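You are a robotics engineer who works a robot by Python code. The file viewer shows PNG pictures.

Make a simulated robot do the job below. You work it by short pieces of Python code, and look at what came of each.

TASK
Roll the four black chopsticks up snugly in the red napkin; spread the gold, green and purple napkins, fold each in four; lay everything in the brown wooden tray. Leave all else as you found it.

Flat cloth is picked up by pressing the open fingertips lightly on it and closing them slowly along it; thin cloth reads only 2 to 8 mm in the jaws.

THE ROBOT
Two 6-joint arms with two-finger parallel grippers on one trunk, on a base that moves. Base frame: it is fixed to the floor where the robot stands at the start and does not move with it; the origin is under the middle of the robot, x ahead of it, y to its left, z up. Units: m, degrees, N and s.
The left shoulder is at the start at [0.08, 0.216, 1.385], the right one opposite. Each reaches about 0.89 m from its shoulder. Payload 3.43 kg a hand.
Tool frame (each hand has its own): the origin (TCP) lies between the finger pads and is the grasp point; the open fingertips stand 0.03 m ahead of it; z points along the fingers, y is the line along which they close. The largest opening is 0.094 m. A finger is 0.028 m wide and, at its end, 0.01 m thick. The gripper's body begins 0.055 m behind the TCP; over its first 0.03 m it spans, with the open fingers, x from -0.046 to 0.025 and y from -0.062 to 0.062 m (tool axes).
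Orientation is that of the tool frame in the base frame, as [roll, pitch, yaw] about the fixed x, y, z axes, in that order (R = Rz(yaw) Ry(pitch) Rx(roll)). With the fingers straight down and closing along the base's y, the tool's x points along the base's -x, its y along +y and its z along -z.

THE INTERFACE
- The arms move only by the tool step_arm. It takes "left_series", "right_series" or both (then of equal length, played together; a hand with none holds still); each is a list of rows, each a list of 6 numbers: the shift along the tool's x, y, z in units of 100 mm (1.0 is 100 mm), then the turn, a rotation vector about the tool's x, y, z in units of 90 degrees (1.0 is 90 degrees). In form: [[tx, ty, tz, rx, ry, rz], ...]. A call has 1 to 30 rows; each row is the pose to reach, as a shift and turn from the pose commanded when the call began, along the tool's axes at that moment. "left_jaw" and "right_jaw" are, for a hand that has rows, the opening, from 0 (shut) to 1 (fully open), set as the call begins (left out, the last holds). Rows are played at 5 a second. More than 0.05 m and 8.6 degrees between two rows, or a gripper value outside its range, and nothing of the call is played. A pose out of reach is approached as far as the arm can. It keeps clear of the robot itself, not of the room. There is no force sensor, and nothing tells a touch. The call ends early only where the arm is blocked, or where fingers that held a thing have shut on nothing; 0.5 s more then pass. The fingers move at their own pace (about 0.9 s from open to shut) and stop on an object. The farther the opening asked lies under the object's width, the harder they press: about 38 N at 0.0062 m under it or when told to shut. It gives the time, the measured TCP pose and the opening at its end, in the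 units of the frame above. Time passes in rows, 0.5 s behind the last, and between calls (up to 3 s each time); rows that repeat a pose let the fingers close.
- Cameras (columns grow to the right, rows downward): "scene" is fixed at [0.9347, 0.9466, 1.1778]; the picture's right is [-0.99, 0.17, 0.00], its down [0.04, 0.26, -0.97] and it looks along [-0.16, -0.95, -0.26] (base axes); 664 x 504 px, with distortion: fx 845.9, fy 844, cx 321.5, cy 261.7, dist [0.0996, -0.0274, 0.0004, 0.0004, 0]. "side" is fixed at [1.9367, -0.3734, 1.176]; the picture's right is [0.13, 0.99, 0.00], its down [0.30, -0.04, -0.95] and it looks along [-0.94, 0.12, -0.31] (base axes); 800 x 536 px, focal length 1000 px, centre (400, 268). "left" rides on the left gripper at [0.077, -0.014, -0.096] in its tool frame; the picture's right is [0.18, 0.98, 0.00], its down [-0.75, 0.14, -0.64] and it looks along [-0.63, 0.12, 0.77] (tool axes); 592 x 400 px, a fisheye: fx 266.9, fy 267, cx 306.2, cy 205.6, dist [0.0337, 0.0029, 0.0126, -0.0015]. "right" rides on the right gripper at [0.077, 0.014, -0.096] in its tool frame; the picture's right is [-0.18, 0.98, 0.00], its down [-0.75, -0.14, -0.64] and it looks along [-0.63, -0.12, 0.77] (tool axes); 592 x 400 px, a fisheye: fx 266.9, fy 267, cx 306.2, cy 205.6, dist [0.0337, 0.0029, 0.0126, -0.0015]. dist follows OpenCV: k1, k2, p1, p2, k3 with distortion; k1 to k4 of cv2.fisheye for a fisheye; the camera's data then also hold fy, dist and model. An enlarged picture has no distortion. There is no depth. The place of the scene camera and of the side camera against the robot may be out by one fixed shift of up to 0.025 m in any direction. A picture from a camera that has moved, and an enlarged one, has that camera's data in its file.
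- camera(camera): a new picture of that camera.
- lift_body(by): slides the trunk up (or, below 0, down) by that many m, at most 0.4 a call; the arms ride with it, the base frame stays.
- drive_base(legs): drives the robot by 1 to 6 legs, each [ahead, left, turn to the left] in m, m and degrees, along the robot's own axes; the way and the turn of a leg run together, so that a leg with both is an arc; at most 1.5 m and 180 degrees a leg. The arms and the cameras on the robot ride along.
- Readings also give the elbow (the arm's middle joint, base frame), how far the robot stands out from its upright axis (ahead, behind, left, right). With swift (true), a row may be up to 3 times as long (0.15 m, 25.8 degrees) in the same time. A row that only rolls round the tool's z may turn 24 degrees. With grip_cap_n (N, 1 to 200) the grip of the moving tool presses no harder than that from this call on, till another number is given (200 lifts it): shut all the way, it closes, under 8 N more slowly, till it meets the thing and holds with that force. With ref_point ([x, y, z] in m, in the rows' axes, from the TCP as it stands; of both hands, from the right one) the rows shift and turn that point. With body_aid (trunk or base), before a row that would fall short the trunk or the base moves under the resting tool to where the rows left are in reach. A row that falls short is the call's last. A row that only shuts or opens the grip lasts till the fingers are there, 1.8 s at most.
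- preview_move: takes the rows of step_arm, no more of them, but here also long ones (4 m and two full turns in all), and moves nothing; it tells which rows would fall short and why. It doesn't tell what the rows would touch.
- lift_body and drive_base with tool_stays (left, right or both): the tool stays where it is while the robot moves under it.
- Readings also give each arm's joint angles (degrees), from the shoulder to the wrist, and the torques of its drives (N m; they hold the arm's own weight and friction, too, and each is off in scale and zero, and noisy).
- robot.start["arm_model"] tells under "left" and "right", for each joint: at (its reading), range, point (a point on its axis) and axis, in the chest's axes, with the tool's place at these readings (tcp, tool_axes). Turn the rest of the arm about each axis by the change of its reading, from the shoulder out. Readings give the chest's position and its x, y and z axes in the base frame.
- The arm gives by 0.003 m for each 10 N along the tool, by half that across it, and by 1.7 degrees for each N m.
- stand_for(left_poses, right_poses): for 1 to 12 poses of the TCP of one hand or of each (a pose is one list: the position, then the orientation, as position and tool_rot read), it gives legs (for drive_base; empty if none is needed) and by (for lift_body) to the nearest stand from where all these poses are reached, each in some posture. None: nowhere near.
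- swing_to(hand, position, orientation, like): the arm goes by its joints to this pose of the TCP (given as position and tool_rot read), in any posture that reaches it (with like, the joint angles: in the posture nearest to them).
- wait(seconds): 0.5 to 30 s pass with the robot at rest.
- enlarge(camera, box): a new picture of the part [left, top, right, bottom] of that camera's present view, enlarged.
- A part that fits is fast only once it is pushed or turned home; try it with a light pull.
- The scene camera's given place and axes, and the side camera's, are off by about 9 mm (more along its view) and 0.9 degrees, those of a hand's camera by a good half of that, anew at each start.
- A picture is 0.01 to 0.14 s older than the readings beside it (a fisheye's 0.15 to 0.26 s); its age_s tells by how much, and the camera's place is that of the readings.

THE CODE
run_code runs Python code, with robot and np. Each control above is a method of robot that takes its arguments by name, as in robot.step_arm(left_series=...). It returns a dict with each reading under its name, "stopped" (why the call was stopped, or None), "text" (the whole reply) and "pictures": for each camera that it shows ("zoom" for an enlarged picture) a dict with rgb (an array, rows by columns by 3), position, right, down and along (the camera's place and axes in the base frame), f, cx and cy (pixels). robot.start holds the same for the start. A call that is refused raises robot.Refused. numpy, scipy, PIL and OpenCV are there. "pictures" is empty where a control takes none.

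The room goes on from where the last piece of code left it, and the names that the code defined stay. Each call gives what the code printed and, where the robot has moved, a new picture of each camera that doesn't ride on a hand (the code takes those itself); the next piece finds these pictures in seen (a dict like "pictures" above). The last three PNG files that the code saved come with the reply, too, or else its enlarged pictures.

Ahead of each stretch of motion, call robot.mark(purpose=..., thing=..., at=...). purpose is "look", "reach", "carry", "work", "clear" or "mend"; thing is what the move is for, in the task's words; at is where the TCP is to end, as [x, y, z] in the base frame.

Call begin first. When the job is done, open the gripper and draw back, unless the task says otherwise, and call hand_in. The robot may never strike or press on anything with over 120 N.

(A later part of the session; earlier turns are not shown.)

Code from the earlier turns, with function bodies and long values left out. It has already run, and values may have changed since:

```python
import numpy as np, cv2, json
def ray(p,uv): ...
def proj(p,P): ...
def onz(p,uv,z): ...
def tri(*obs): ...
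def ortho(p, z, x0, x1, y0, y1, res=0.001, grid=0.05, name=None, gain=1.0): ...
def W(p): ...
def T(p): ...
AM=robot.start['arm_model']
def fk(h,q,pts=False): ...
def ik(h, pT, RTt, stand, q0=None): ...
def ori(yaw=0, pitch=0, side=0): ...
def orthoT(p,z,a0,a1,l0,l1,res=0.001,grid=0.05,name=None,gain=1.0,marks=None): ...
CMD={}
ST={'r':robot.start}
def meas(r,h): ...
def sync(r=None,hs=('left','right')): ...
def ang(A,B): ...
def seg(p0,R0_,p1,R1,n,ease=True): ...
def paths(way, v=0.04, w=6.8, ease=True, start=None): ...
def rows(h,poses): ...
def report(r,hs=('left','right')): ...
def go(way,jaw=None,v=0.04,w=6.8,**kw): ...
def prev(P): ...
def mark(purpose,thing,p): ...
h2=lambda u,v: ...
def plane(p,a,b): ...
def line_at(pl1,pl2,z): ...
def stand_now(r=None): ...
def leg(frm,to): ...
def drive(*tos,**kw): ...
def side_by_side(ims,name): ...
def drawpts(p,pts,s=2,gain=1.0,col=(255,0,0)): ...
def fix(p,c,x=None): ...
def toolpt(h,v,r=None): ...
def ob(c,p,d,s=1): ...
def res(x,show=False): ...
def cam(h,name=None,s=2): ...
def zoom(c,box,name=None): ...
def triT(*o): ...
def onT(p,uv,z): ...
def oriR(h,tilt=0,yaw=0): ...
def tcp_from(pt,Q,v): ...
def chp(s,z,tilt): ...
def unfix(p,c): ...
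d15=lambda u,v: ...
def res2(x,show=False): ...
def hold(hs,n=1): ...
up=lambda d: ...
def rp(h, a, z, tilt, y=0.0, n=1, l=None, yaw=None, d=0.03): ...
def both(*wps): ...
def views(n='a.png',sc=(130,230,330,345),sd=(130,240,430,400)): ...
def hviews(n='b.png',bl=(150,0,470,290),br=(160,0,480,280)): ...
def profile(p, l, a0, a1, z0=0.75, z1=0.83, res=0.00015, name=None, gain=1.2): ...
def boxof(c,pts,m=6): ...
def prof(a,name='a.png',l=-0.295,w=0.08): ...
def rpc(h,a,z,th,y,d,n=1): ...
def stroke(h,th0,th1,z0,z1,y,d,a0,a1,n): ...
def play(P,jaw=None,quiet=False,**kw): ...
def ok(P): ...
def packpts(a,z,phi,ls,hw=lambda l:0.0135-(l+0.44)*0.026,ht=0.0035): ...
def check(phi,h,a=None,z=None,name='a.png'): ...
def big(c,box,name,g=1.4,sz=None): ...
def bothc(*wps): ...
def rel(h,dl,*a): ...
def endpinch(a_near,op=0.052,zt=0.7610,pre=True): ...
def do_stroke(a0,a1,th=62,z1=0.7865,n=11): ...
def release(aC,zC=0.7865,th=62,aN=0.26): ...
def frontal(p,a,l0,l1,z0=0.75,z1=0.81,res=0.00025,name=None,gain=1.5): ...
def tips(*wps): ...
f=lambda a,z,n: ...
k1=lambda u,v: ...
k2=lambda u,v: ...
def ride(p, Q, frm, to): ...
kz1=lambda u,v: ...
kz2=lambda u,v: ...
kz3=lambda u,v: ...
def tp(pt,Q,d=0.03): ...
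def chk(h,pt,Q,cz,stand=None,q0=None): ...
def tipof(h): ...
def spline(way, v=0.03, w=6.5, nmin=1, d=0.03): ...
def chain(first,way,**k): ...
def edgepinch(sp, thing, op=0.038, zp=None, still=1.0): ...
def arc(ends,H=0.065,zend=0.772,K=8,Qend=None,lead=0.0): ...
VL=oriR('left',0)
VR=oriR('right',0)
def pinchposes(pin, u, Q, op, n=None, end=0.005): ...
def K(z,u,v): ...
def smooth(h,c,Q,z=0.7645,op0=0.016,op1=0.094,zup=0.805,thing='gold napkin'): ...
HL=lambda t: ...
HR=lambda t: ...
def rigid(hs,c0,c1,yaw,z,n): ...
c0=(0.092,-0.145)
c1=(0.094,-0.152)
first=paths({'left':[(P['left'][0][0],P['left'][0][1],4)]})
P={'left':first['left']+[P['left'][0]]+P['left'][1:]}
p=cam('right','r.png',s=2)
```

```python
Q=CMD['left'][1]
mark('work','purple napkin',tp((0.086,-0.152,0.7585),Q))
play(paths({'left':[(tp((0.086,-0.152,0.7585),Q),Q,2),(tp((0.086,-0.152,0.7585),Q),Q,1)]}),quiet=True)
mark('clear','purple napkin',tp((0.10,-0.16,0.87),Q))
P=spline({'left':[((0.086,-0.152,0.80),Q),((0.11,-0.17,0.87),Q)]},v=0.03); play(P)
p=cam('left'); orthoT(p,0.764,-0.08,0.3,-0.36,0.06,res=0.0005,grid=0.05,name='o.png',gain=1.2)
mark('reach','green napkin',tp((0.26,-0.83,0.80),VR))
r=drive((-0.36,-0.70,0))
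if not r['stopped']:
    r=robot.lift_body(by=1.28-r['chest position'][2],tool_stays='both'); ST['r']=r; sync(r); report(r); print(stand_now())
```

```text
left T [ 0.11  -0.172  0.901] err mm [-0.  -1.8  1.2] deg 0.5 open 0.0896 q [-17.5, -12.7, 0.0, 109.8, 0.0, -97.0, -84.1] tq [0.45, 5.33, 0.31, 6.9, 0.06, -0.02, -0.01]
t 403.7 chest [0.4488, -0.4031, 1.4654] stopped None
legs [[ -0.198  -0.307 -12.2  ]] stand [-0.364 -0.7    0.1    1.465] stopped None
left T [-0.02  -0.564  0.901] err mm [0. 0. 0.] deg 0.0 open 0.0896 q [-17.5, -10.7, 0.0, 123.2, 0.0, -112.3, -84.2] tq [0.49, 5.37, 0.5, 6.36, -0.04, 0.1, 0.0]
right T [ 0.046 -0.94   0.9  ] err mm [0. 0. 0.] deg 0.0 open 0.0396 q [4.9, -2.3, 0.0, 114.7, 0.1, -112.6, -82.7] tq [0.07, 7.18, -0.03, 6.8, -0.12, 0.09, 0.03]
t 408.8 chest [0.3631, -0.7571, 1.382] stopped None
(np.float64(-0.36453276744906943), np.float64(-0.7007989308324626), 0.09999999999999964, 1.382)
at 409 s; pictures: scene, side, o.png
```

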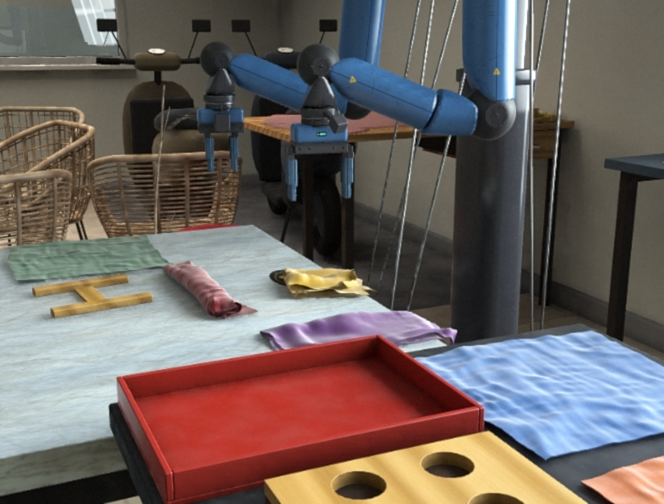

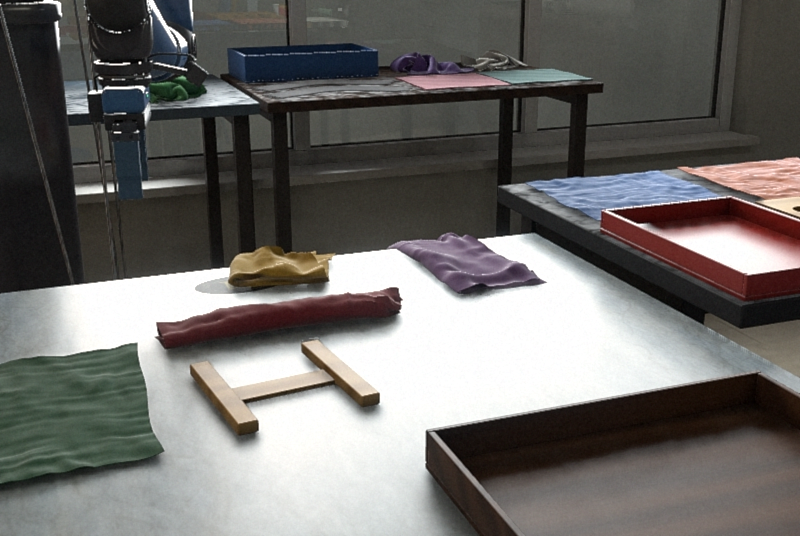

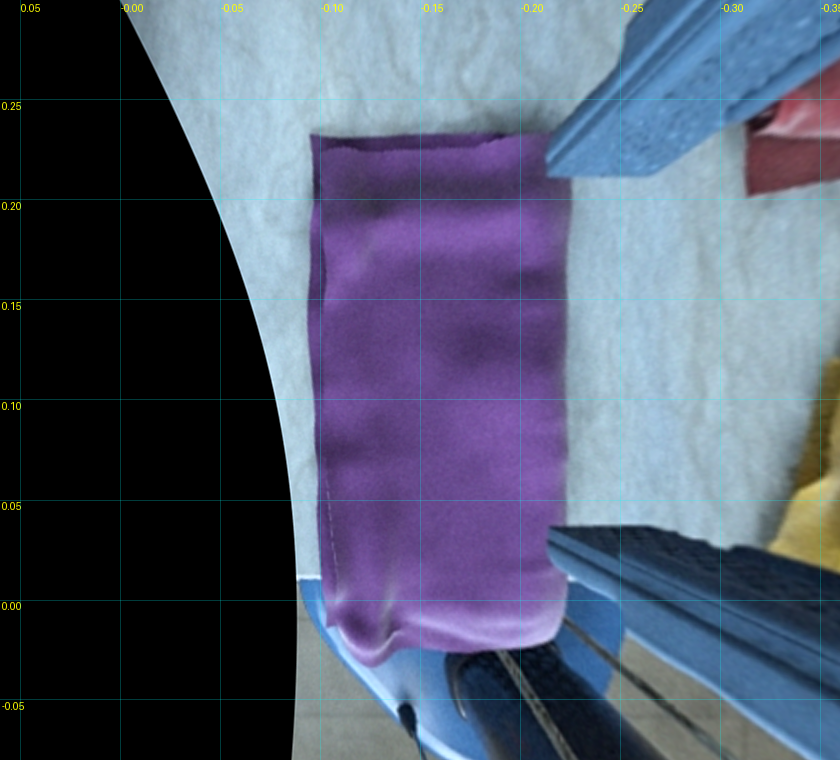

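```python
mark('reach','green napkin',tp((0.262,-0.83,0.80),VR))
P=spline({'left':[((0.262,-0.632,0.905),VL)],'right':[((0.262,-0.83,0.905),VR)]},v=0.04); ok(P); play(P,{'left':0.04,'right':0.04})
r=robot.lift_body(by=1.28-ST['r']['chest position'][2]); ST['r']=r; sync(r); report(r); print(stand_now())
pl=cam('left'); pr=cam('right')
A=orthoT(pl,0.762,0.15,0.55,-0.92,-0.55,res=0.0006,grid=0.05,gain=1.3); B=orthoT(pr,0.762,0.15,0.55,-0.92,-0.55,res=0.0006,grid=0.05,gain=1.3)
side_by_side([np.array(A),np.array(B)],'o.png')
```

```text
left T [ 0.262 -0.632  0.935] err mm [-0.   0.4  0. ] deg 0.2 open 0.048 q [-15.5, 37.2, 0.0, 63.8, 0.0, -101.2, -74.6] tq [0.99, 21.15, 0.33, 6.93, -0.1, -0.11, 0.04]
right T [ 0.262 -0.829  0.935] err mm [-0.3  0.6  0.1] deg 0.4 open 0.0396 q [-8.5, 34.2, 0.0, 69.0, -0.1, -103.6, -81.1] tq [-0.09, 19.91, 0.2, 7.14, -0.08, 0.07, 0.11]
t 411.4 chest [0.3629, -0.7571, 1.382] stopped None
left T [ 0.262 -0.632  0.834] err mm [0. 0. 0.] deg 0.0 open 0.04 q [-15.6, 37.1, 0.0, 64.0, 0.0, -101.3, -74.6] tq [0.6, 20.59, 0.35, 6.62, -0.02, 0.09, 0.0]
right T [ 0.261 -0.83   0.834] err mm [0. 0. 0.] deg 0.0 open 0.0396 q [-8.5, 34.1, 0.0, 69.3, -0.1, -103.7, -81.1] tq [0.26, 19.02, 0.03, 6.95, -0.15, 0.14, 0.08]
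t 413.3 chest [0.3628, -0.7572, 1.28] stopped None
(np.float64(-0.36453276744906943), np.float64(-0.7007989308324626), 0.09999999999999964, 1.28)
at 413 s; pictures: scene, side, o.png
```

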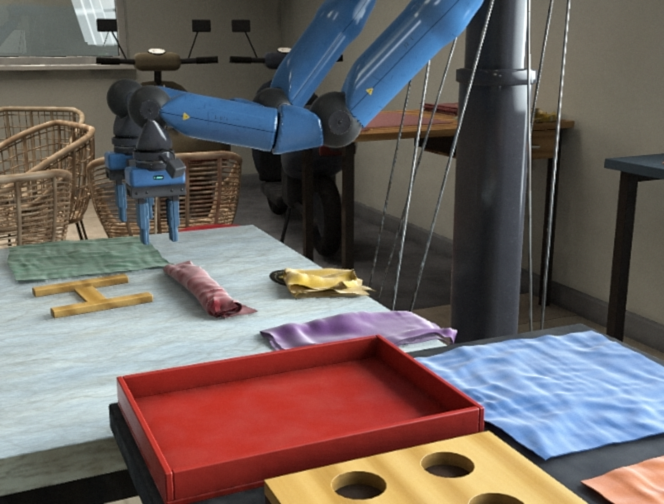

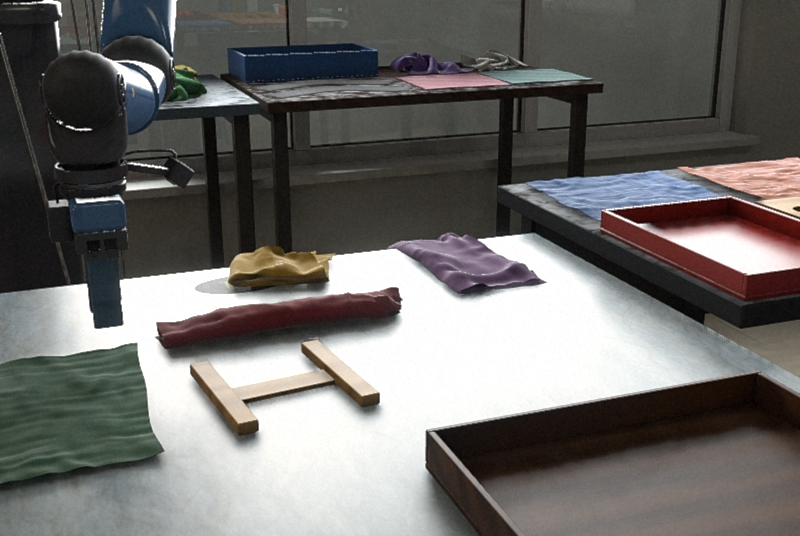

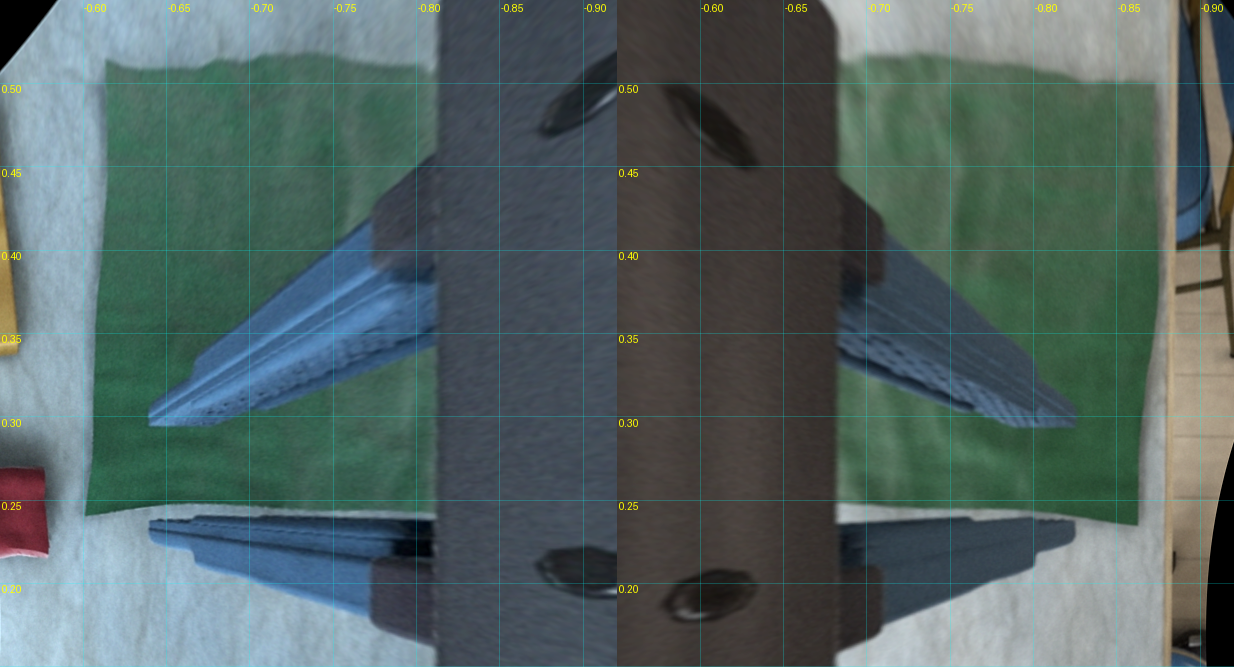

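```python
QL=oriR('left',0,-1); QR=oriR('right',0,-3)
r=edgepinch({'left':((0.248,-0.630),(1,0),QL),'right':((0.2415,-0.834),(0.9986,-0.052),QR)},'green napkin',op=0.04,zp=0.7583)
hviews('b.png')
```

```text
left T [ 0.269 -0.63   0.791] err mm [ 0.7 -0.3  3.1] deg 0.2 open 0.04 q [-15.2, 38.5, 0.0, 53.9, 0.0, -92.3, -75.8] tq [0.32, 17.85, 0.32, 5.26, 0.0, 0.16, 0.05]
right T [ 0.262 -0.835  0.791] err mm [0.4 0.3 2.4] deg 0.3 open 0.0396 q [-7.9, 33.5, 0.0, 62.5, 0.1, -95.9, -79.1] tq [-0.13, 15.91, 0.05, 5.78, -0.13, 0.16, 0.07]
t 414.7 chest [0.3616, -0.7574, 1.2802] stopped None
left T [ 0.286 -0.631  0.791] err mm [-0.5 -0.8  3.1] deg 0.2 open 0.0024 q [-14.8, 43.0, 0.0, 45.7, 0.1, -88.5, -76.4] tq [1.11, 19.4, 0.39, 5.29, -0.09, 0.36, 0.0]
right T [ 0.28  -0.835  0.791] err mm [-0.4  0.9  2.4] deg 0.5 open 0.0024 q [-7.6, 37.2, 0.0, 56.1, 0.0, -92.9, -79.2] tq [0.61, 17.09, -0.06, 5.56, -0.27, 0.38, 0.03]
t 420.4 chest [0.3614, -0.7574, 1.28] stopped None
at 420 s; pictures: scene, side, b.png
```

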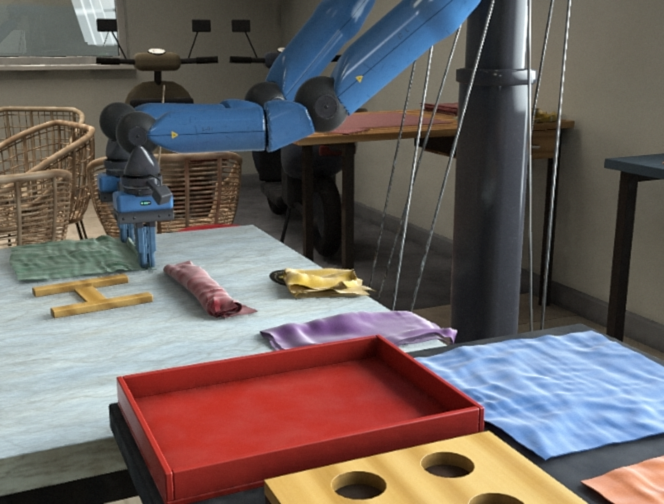

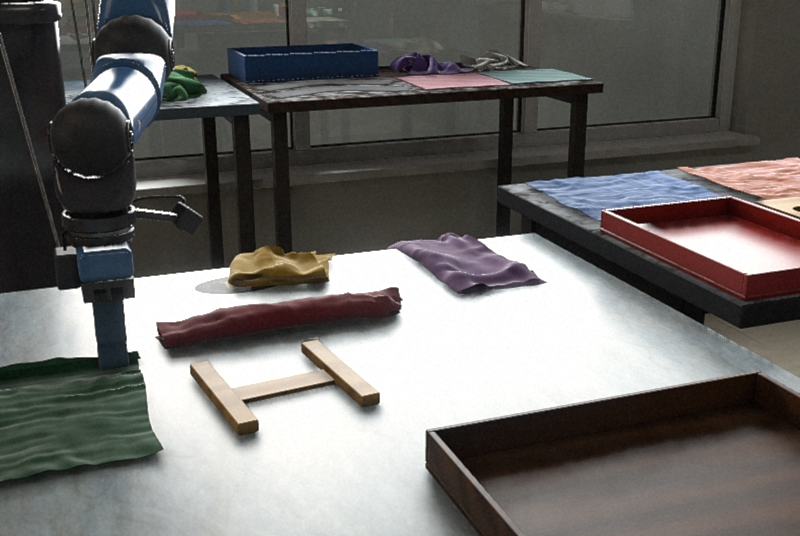

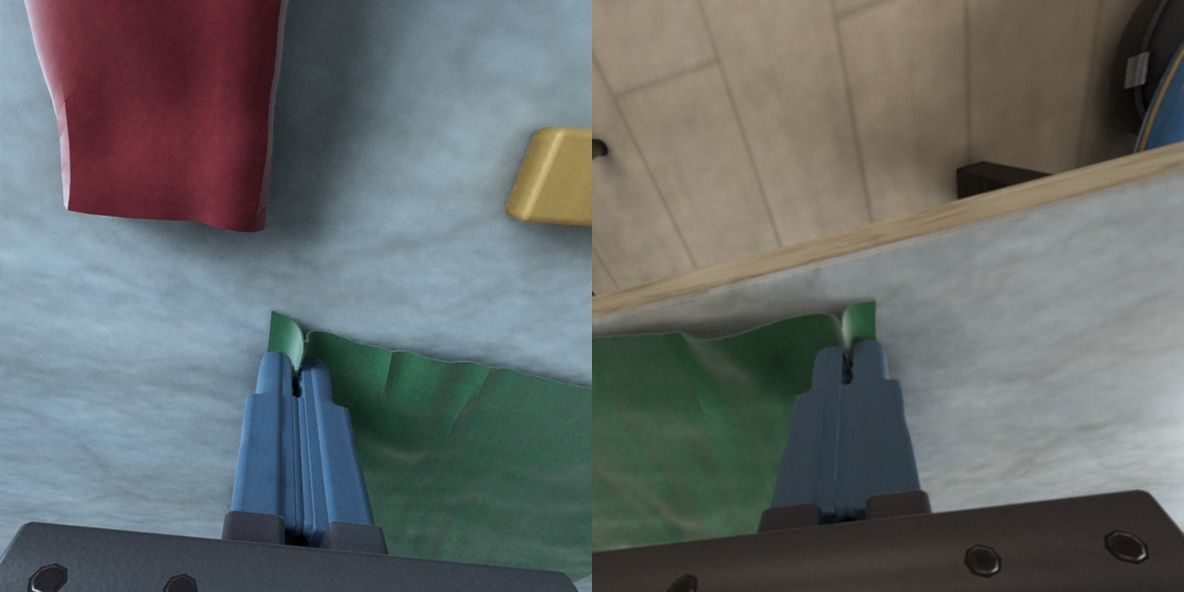

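```python
print(tipof('left'),tipof('right'))
way={'left':[((0.275,-0.630,0.766),QL),((0.076,-0.629,0.766),VL)],'right':[((0.269,-0.835,0.766),QR),((0.078,-0.834,0.766),VR)]}
P=spline(way,v=0.022); ok(P); mark('work','green napkin',P['left'][-1][0])
r=play(P,{'left':0,'right':0},grip_cap_n=17)
pl=cam('left'); pr=cam('right')
A=orthoT(pl,0.762,0.0,0.4,-0.92,-0.55,res=0.0006,grid=0.05,gain=1.3); B=orthoT(pr,0.762,0.0,0.4,-0.92,-0.55,res=0.0006,grid=0.05,gain=1.3)
side_by_side([np.array(A),np.array(B)],'o.png')
z=zoom('scene',(20,200,260,300)); orthoT(z,0.762,0.0,0.45,-0.92,-0.55,res=0.0006,grid=0.05,gain=1.3,name='s.png')
```

```text
[ 0.287 -0.63   0.758] [ 0.28  -0.836  0.758]
left T [ 0.076 -0.63   0.795] err mm [ 0.1 -0.7 -1.1] deg 0.2 open 0.0024 q [-22.5, 6.6, 0.0, 103.8, 0.0, -110.2, -67.8] tq [1.08, 11.97, 0.31, 6.38, -0.15, -0.11, -0.02]
right T [ 0.079 -0.834  0.794] err mm [ 0.5 -0.3 -1.5] deg 0.6 open 0.002 q [-12.1, 3.3, 0.0, 107.7, 0.1, -110.5, -77.5] tq [-0.07, 8.84, 0.05, 7.24, -0.32, -0.03, 0.08]
t 423.6 chest [0.3635, -0.757, 1.28] stopped None
at 424 s; pictures: scene, side, o.png, s.png
```

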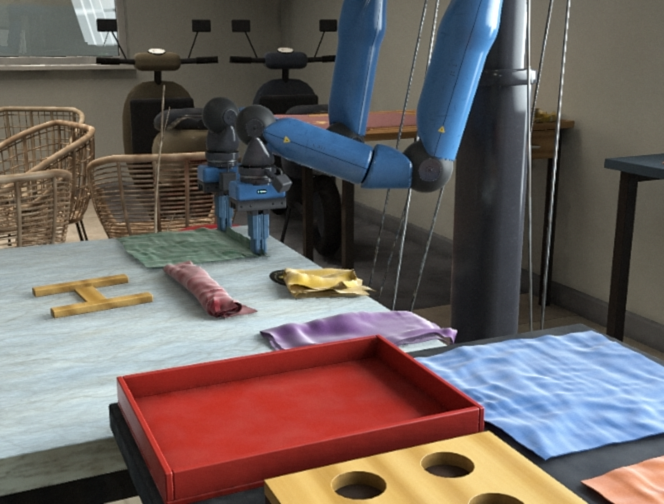

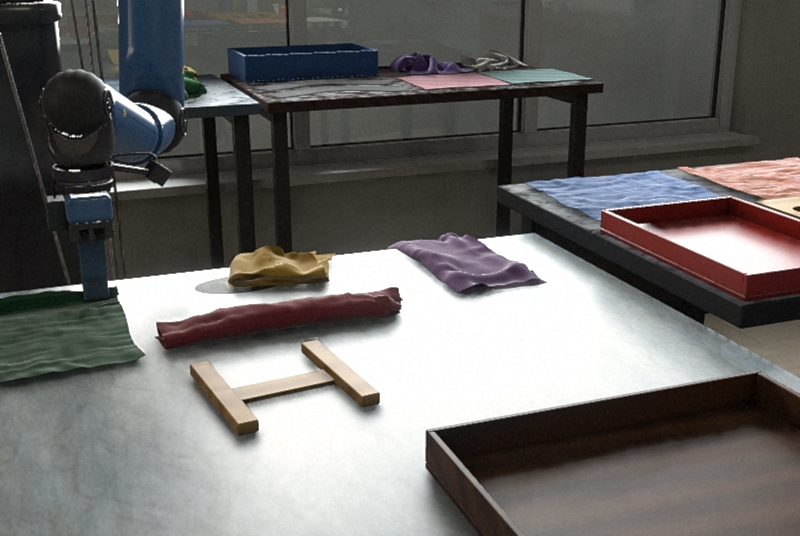

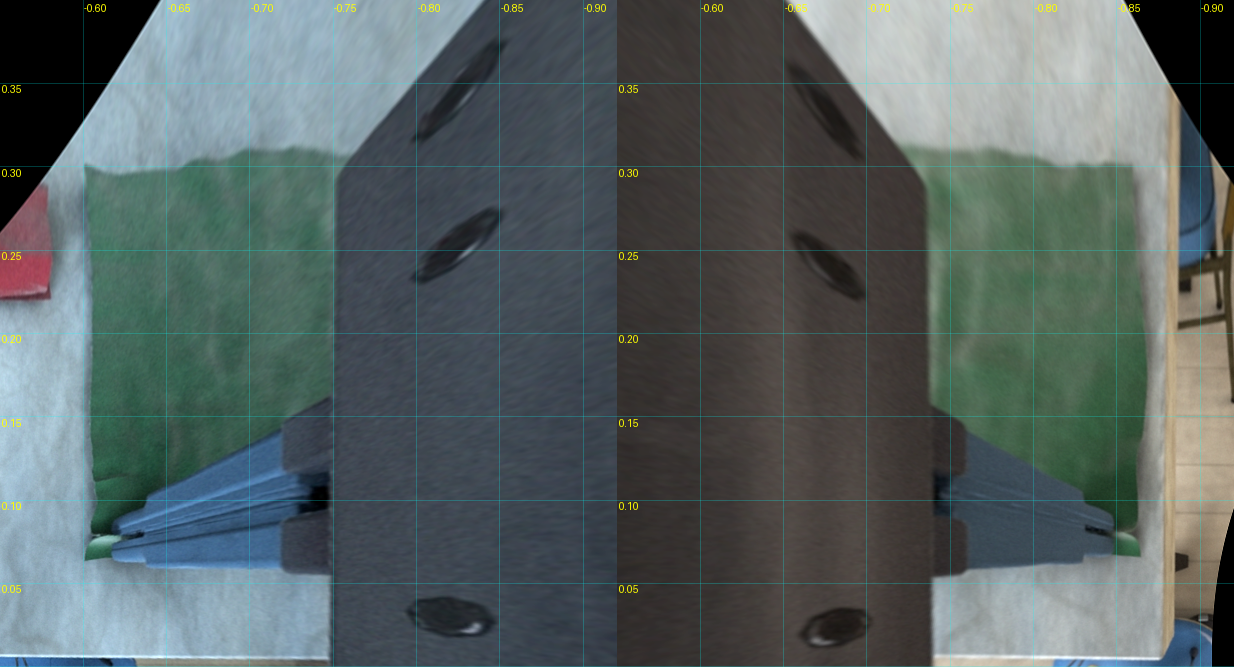

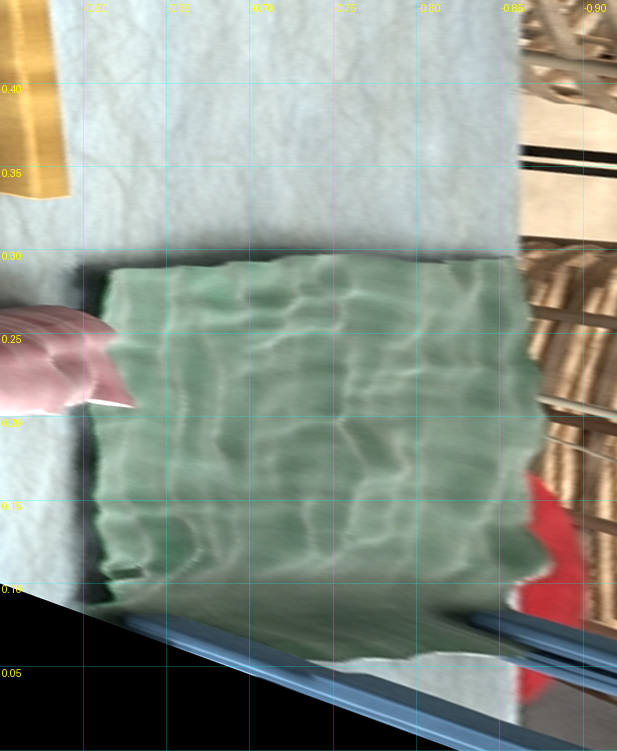

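```python
P=spline(arc({'left':(0.249,-0.629),'right':(0.252,-0.833)},H=0.062,zend=0.777),v=0.018); ok(P)
mark('work','green napkin',P['left'][-1][0]); r=play(P)
pl=cam('left'); pr=cam('right')
A=orthoT(pl,0.762,0.1,0.4,-0.92,-0.55,res=0.0006,grid=0.05,gain=1.3); B=orthoT(pr,0.762,0.1,0.4,-0.92,-0.55,res=0.0006,grid=0.05,gain=1.3)
side_by_side([np.array(A),np.array(B)],'o.png')
views('a.png',(100,215,240,290),(0,290,200,420))
```

```text
Traceback (most recent call last):
  File "code151", line 1, in <module>
    P=spline(arc({'left':(0.249,-0.629),'right':(0.252,-0.833)},H=0.062,zend=0.777),v=0.018); ok(P)
                                                                                              ~~^^^
  File "code37", line 20, in ok
    if 'every row is in reach' not in t: raise RuntimeError(t)
                                         ^^^^^^^^^^^^^^^^^^^^^
RuntimeError: left hand would fall short: row 4, 5, 6, 7, 8 (row 4: joint 5 at its end (1 is at the shoulder); short by 0.006 m and 0.0 degrees; another posture of the arm reaches the last pose; with body_aid the robot looks for a place from which the rows are in reach)
right hand would fall short: row 4, 5, 6, 7, 8, 9 (row 4: joint 5 at its end (1 is at the shoulder); short by 0.014 m and 0.0 degrees; another posture of the arm reaches the last pose; with body_aid the robot looks for a place from which the rows are in reach)
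at 424 s; pictures: scene, side
```

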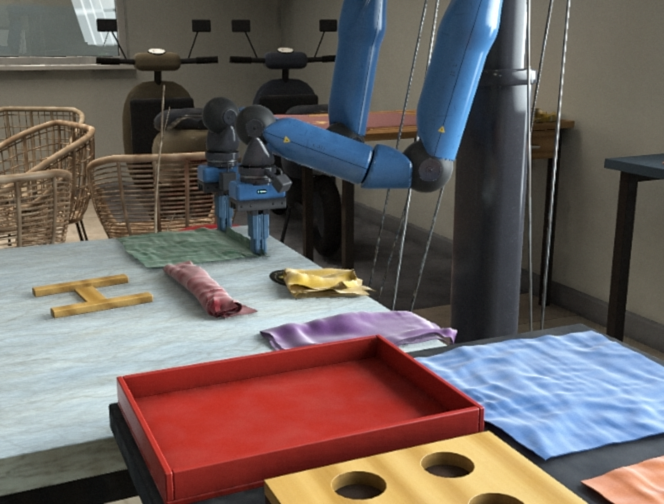

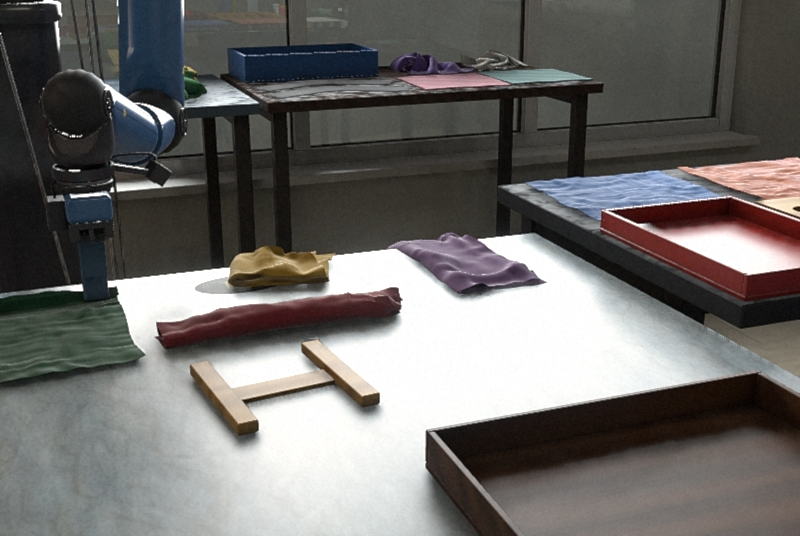

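```python
way=arc({'left':(0.249,-0.629),'right':(0.252,-0.833)},H=0.062,zend=0.777)
tl=[4,7,8,7,5,2,0,0]
way={h:[(x,oriR(h,t)) for (x,_),t in zip(way[h],tl)] for h in way}
P=spline(way,v=0.018); ok(P)
mark('work','green napkin',P['left'][-1][0]); r=play(P)
pl=cam('left'); pr=cam('right')
A=orthoT(pl,0.762,0.1,0.4,-0.92,-0.55,res=0.0006,grid=0.05,gain=1.3); B=orthoT(pr,0.762,0.1,0.4,-0.92,-0.55,res=0.0006,grid=0.05,gain=1.3)
side_by_side([np.array(A),np.array(B)],'o.png')
views('a.png',(100,215,240,290),(0,290,200,420))
```

```text
left T [ 0.249 -0.629  0.806] err mm [ 0.3 -0.3 -1.2] deg 0.3 open 0.0024 q [-15.6, 34.0, 0.0, 64.6, 0.2, -98.3, -74.8] tq [0.61, 19.9, 0.47, 7.12, -0.03, -0.1, -0.02]
right T [ 0.252 -0.833  0.806] err mm [ 0.4 -0.1 -1.2] deg 0.6 open 0.002 q [-8.2, 31.3, 0.0, 69.1, 0.1, -99.9, -81.8] tq [0.51, 18.2, -0.08, 7.52, -0.14, -0.01, 0.04]
t 427.4 chest [0.3632, -0.7571, 1.28] stopped None
at 427 s; pictures: scene, side, o.png, a.png
```

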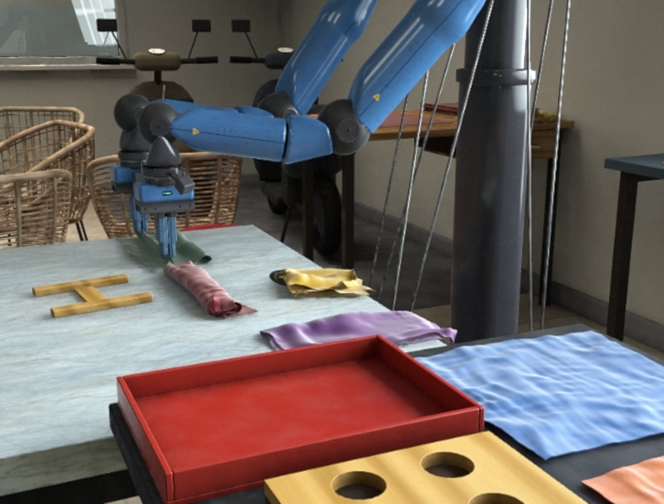

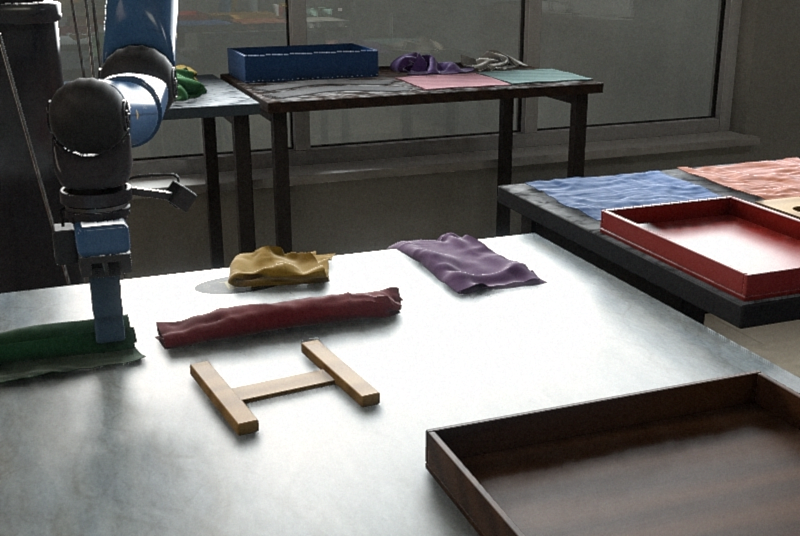

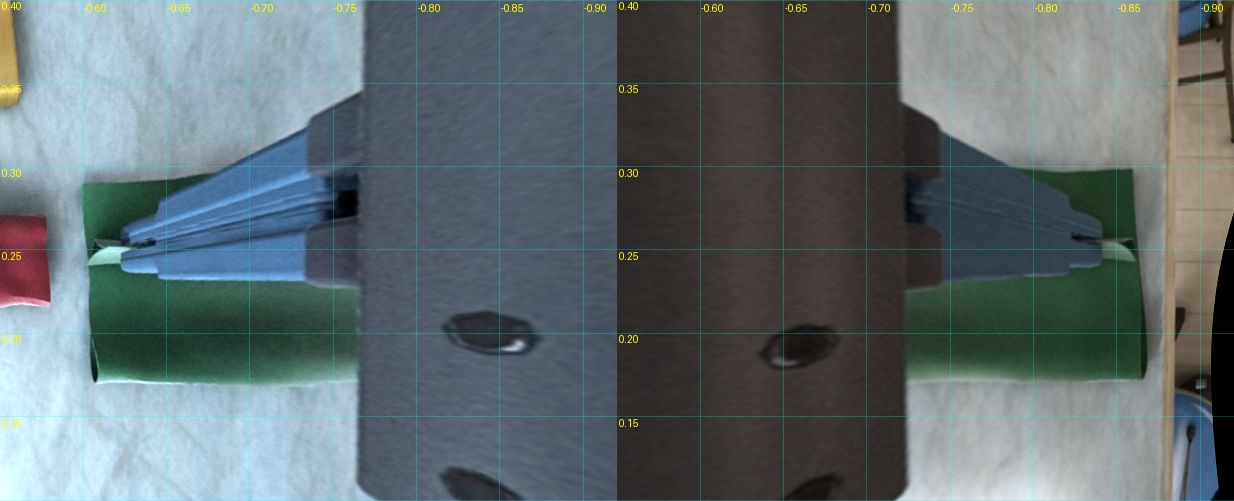

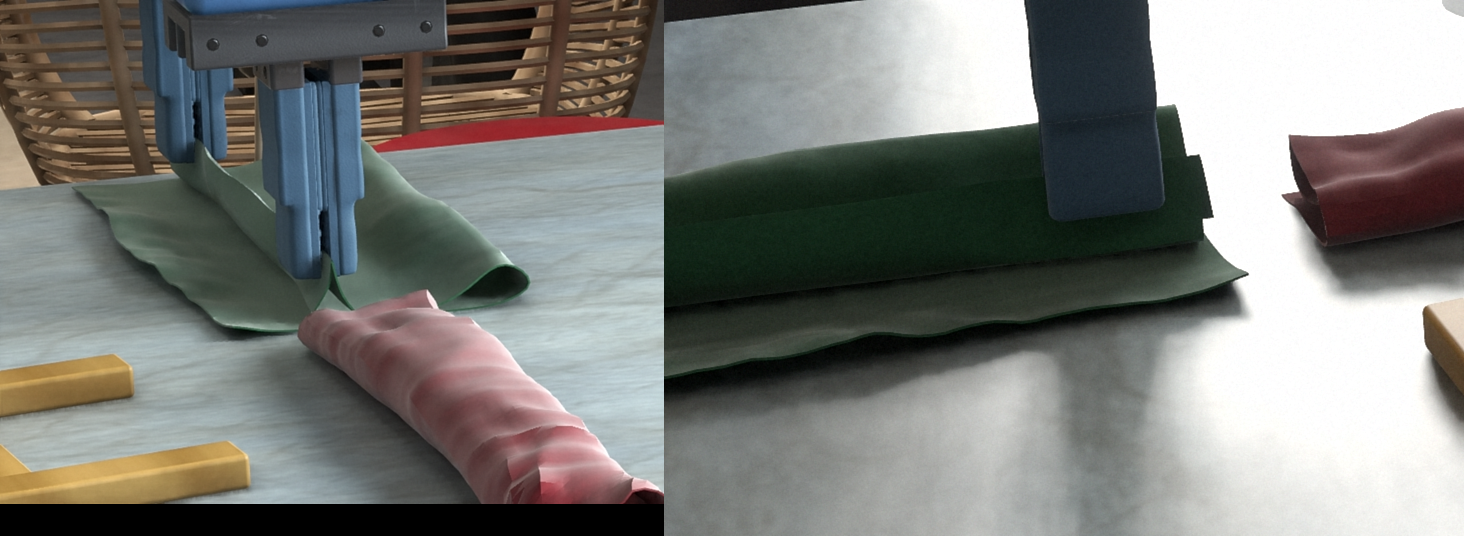

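```python
P=paths({'left':[(tp((0.246,-0.628,0.769),VL),VL,2)],'right':[(tp((0.252,-0.832,0.769),VR),VR,2)]})
mark('work','green napkin',P['left'][-1][0]); play(P,quiet=True)
mark('clear','green napkin',tp((0.25,-0.628,0.82),VL))
P=paths({'left':[(tp((0.246,-0.628,0.769),VL),VL,3),(tp((0.25,-0.628,0.815),VL),VL,5)],'right':[(tp((0.252,-0.832,0.769),VR),VR,3),(tp((0.256,-0.832,0.815),VR),VR,5)]})
ok(P); r=play(P,{'left':0.024,'right':0.024})
pl=cam('left'); pr=cam('right')
A=orthoT(pl,0.762,0.1,0.4,-0.92,-0.55,res=0.0006,grid=0.05,gain=1.3); B=orthoT(pr,0.762,0.1,0.4,-0.92,-0.55,res=0.0006,grid=0.05,gain=1.3)
side_by_side([np.array(A),np.array(B)],'o.png')
views('a.png',(100,215,240,290),(0,290,200,420))
```

```text
left T [ 0.25  -0.628  0.844] err mm [-0.1 -0.1 -0.8] deg 0.3 open 0.024 q [-15.4, 34.7, 0.0, 70.2, 0.2, -104.7, -74.9] tq [0.64, 20.11, 0.3, 6.35, -0.02, 0.05, 0.0]
right T [ 0.256 -0.832  0.845] err mm [ 0.4  0.2 -0.5] deg 0.5 open 0.024 q [-8.5, 33.1, 0.0, 73.2, -0.2, -105.9, -81.7] tq [0.68, 19.05, 0.01, 6.7, -0.14, -0.04, 0.0]
t 430.7 chest [0.3632, -0.7571, 1.28] stopped None
at 431 s; pictures: scene, side, o.png, a.png
```

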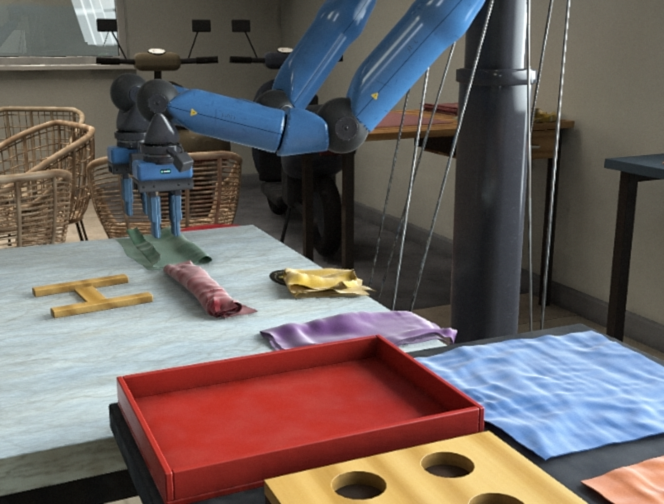

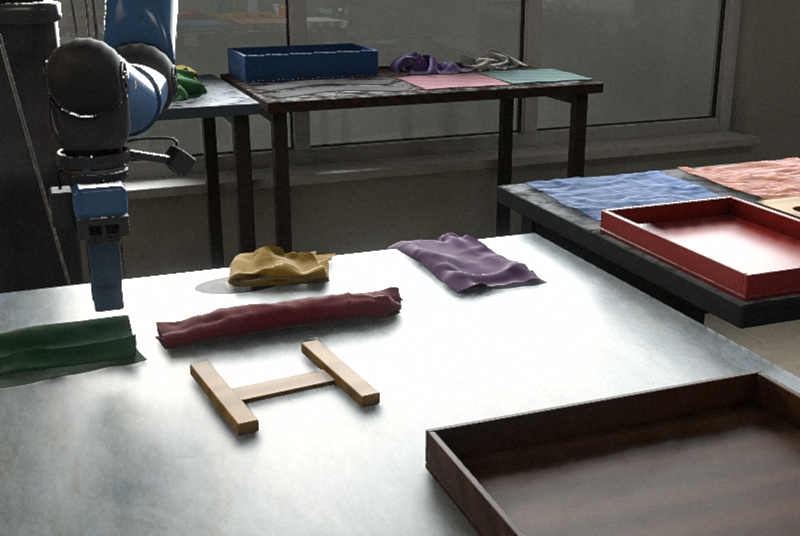

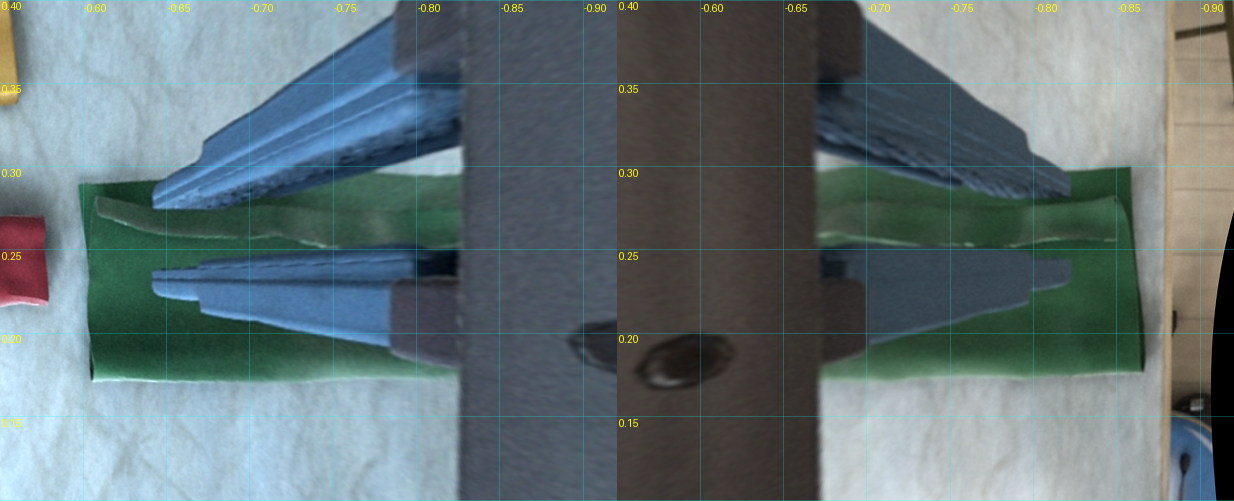

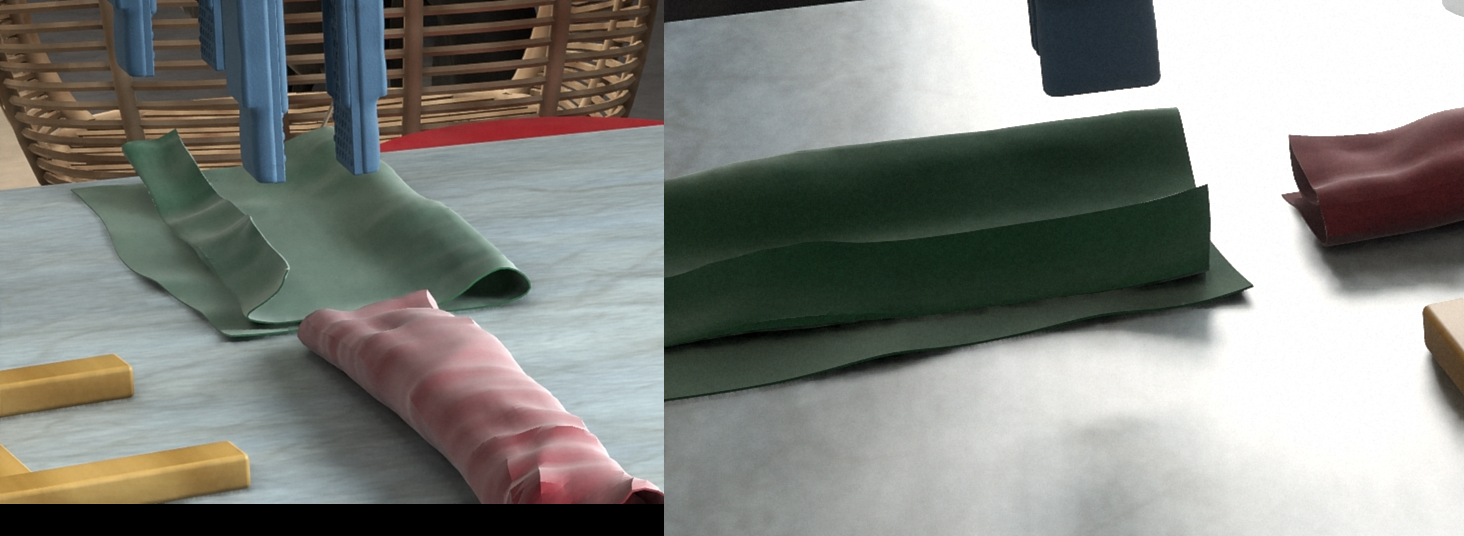

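```python
views('a.png',(100,215,240,290),(0,290,200,420))
```

```text
at 431 s; pictures: a.png
```

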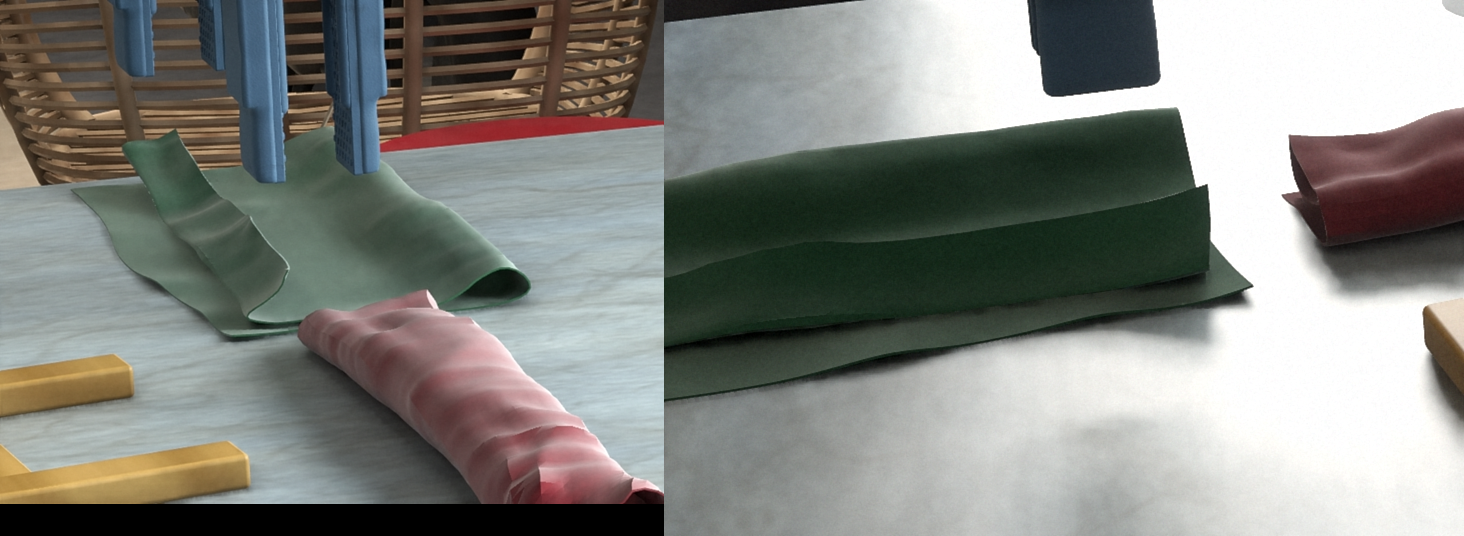

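```python
z=0.7655
way={'left':[((0.226,-0.648,0.80),VL),((0.224,-0.65,z),VL)],'right':[((0.227,-0.813,0.80),VR),((0.225,-0.811,z),VR)]}
P=spline(way,v=0.02); ok(P); mark('work','green napkin',P['left'][-1][0]); play(P,{'left':0.016,'right':0.016},quiet=True)
P=paths({'left':[(tp((0.224,-0.65,z),VL),VL,2),(tp((0.243,-0.65,z),VL),VL,4)],'right':[(tp((0.225,-0.811,z),VR),VR,2),(tp((0.246,-0.811,z),VR),VR,4)]})
r=play(P,{'left':0.094,'right':0.094})
pl=cam('left'); pr=cam('right')
A=orthoT(pl,0.762,0.1,0.4,-0.92,-0.55,res=0.0006,grid=0.05,gain=1.3); B=orthoT(pr,0.762,0.1,0.4,-0.92,-0.55,res=0.0006,grid=0.05,gain=1.3)
side_by_side([np.array(A),np.array(B)],'o.png')
views('a.png',(100,215,240,290),(0,290,200,420))
```

```text
left T [ 0.243 -0.65   0.795] err mm [ 0.3  0.3 -0.6] deg 0.3 open 0.094 q [-17.8, 34.0, 0.0, 62.7, 0.1, -96.4, -72.6] tq [0.42, 19.95, 0.41, 7.11, -0.06, -0.08, 0.04]
right T [ 0.246 -0.811  0.795] err mm [-0.1 -0.1 -0.9] deg 0.5 open 0.094 q [-10.8, 30.9, 0.0, 67.8, -0.2, -98.5, -79.3] tq [0.1, 18.06, 0.15, 7.44, -0.17, 0.01, 0.11]
t 435.0 chest [0.3632, -0.757, 1.28] stopped None
at 435 s; pictures: scene, side, o.png, a.png
```

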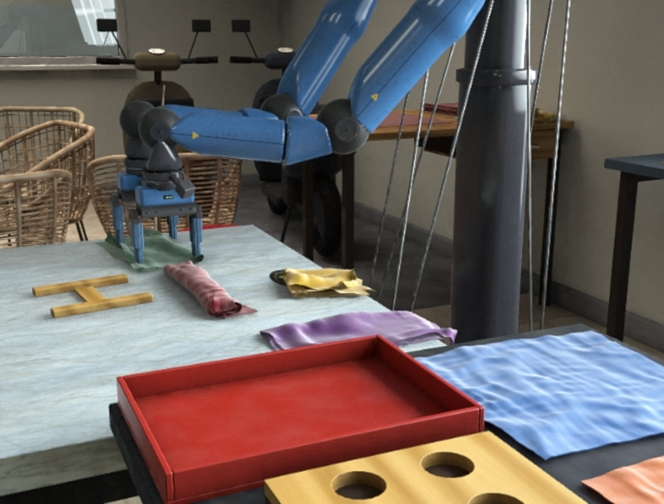

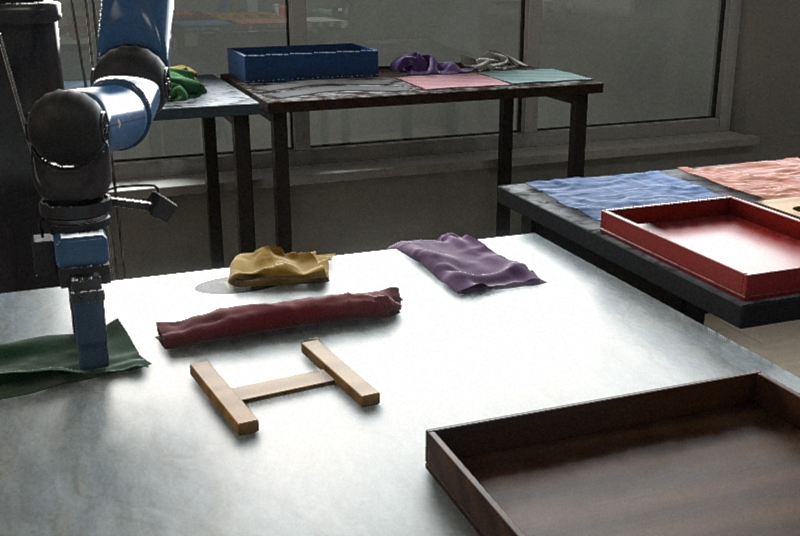

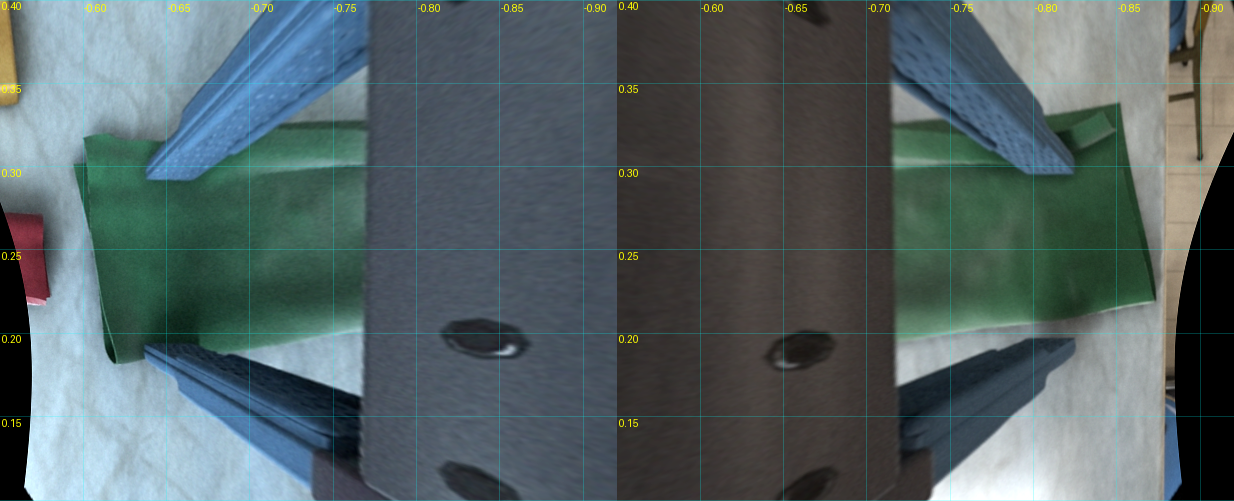

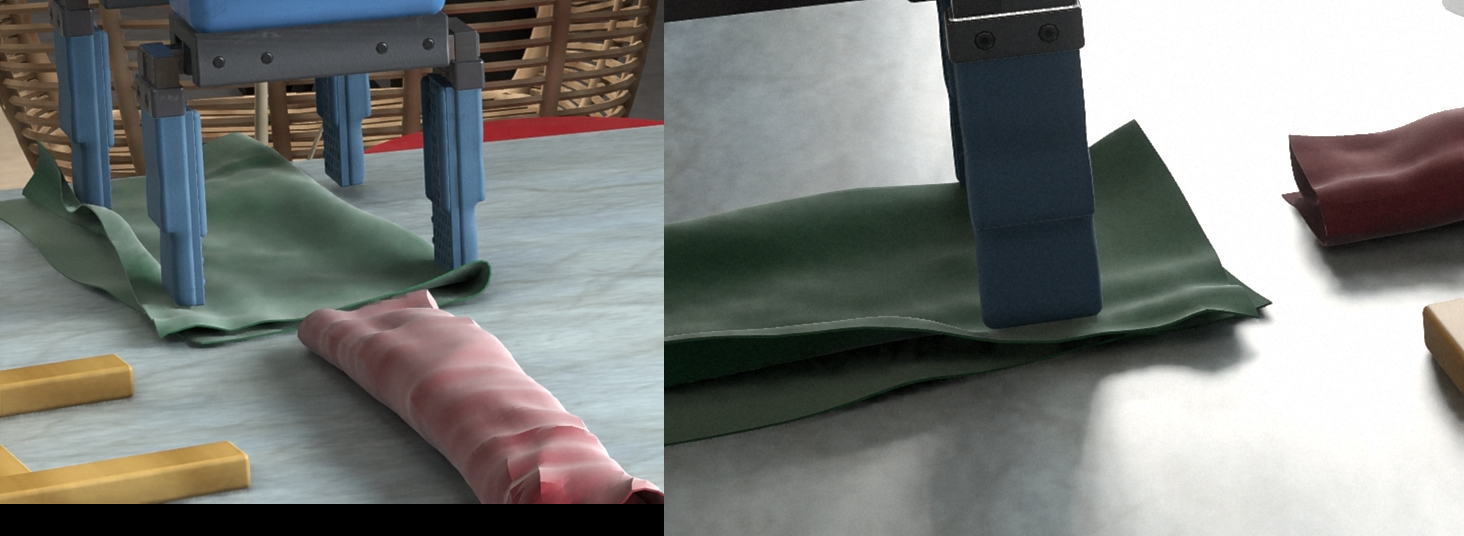

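```python
Qs=oriR('right',1.5,8)
way={'left':[((0.243,-0.65,0.79),VL),((0.24,-0.62,0.815),oriR('left',4)),((0.22,-0.57,0.83),oriR('left',10))],
     'right':[((0.246,-0.811,0.795),VR),((0.266,-0.828,0.80),Qs),((0.268,-0.829,0.785),Qs)]}
P=spline(way,v=0.02); ok(P); mark('work','green napkin',tp((0.268,-0.829,0.7615),Qs))
play({h:P[h][:3] for h in P},quiet=True)
play({h:P[h][3:] for h in P},{'right':0.02,'left':0.045},quiet=True)
r=play(paths({'right':[(tp((0.268,-0.829,0.7615),Qs),Qs,3)]}))
views('c.png',(100,215,240,290),(0,290,200,420))
r=play(hold(('right',),4),{'right':0.09})
pr=cam('right')
B=orthoT(pr,0.762,0.1,0.4,-0.92,-0.55,res=0.0006,grid=0.05,gain=1.3,name='o.png')
views('a.png',(100,215,240,290),(0,290,200,420))
```

```text
right T [ 0.268 -0.829  0.792] err mm [ 0.6 -0.1  0.2] deg 0.2 open 0.0424 q [-8.4, 33.8, 0.0, 62.3, 0.0, -94.7, -89.6] tq [0.06, 18.81, 0.01, 6.37, -0.18, 0.28, 0.07]
t 438.8 chest [0.3628, -0.7571, 1.2801] stopped None
right T [ 0.268 -0.829  0.792] err mm [1.2 0.2 1. ] deg 0.2 open 0.0896 q [-8.5, 33.8, 0.0, 62.5, -0.1, -94.7, -89.5] tq [0.34, 16.8, -0.03, 5.98, -0.14, 0.03, 0.03]
t 440.6 chest [0.3629, -0.757, 1.28] stopped None
at 441 s; pictures: scene, side, c.png, o.png, a.png
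```

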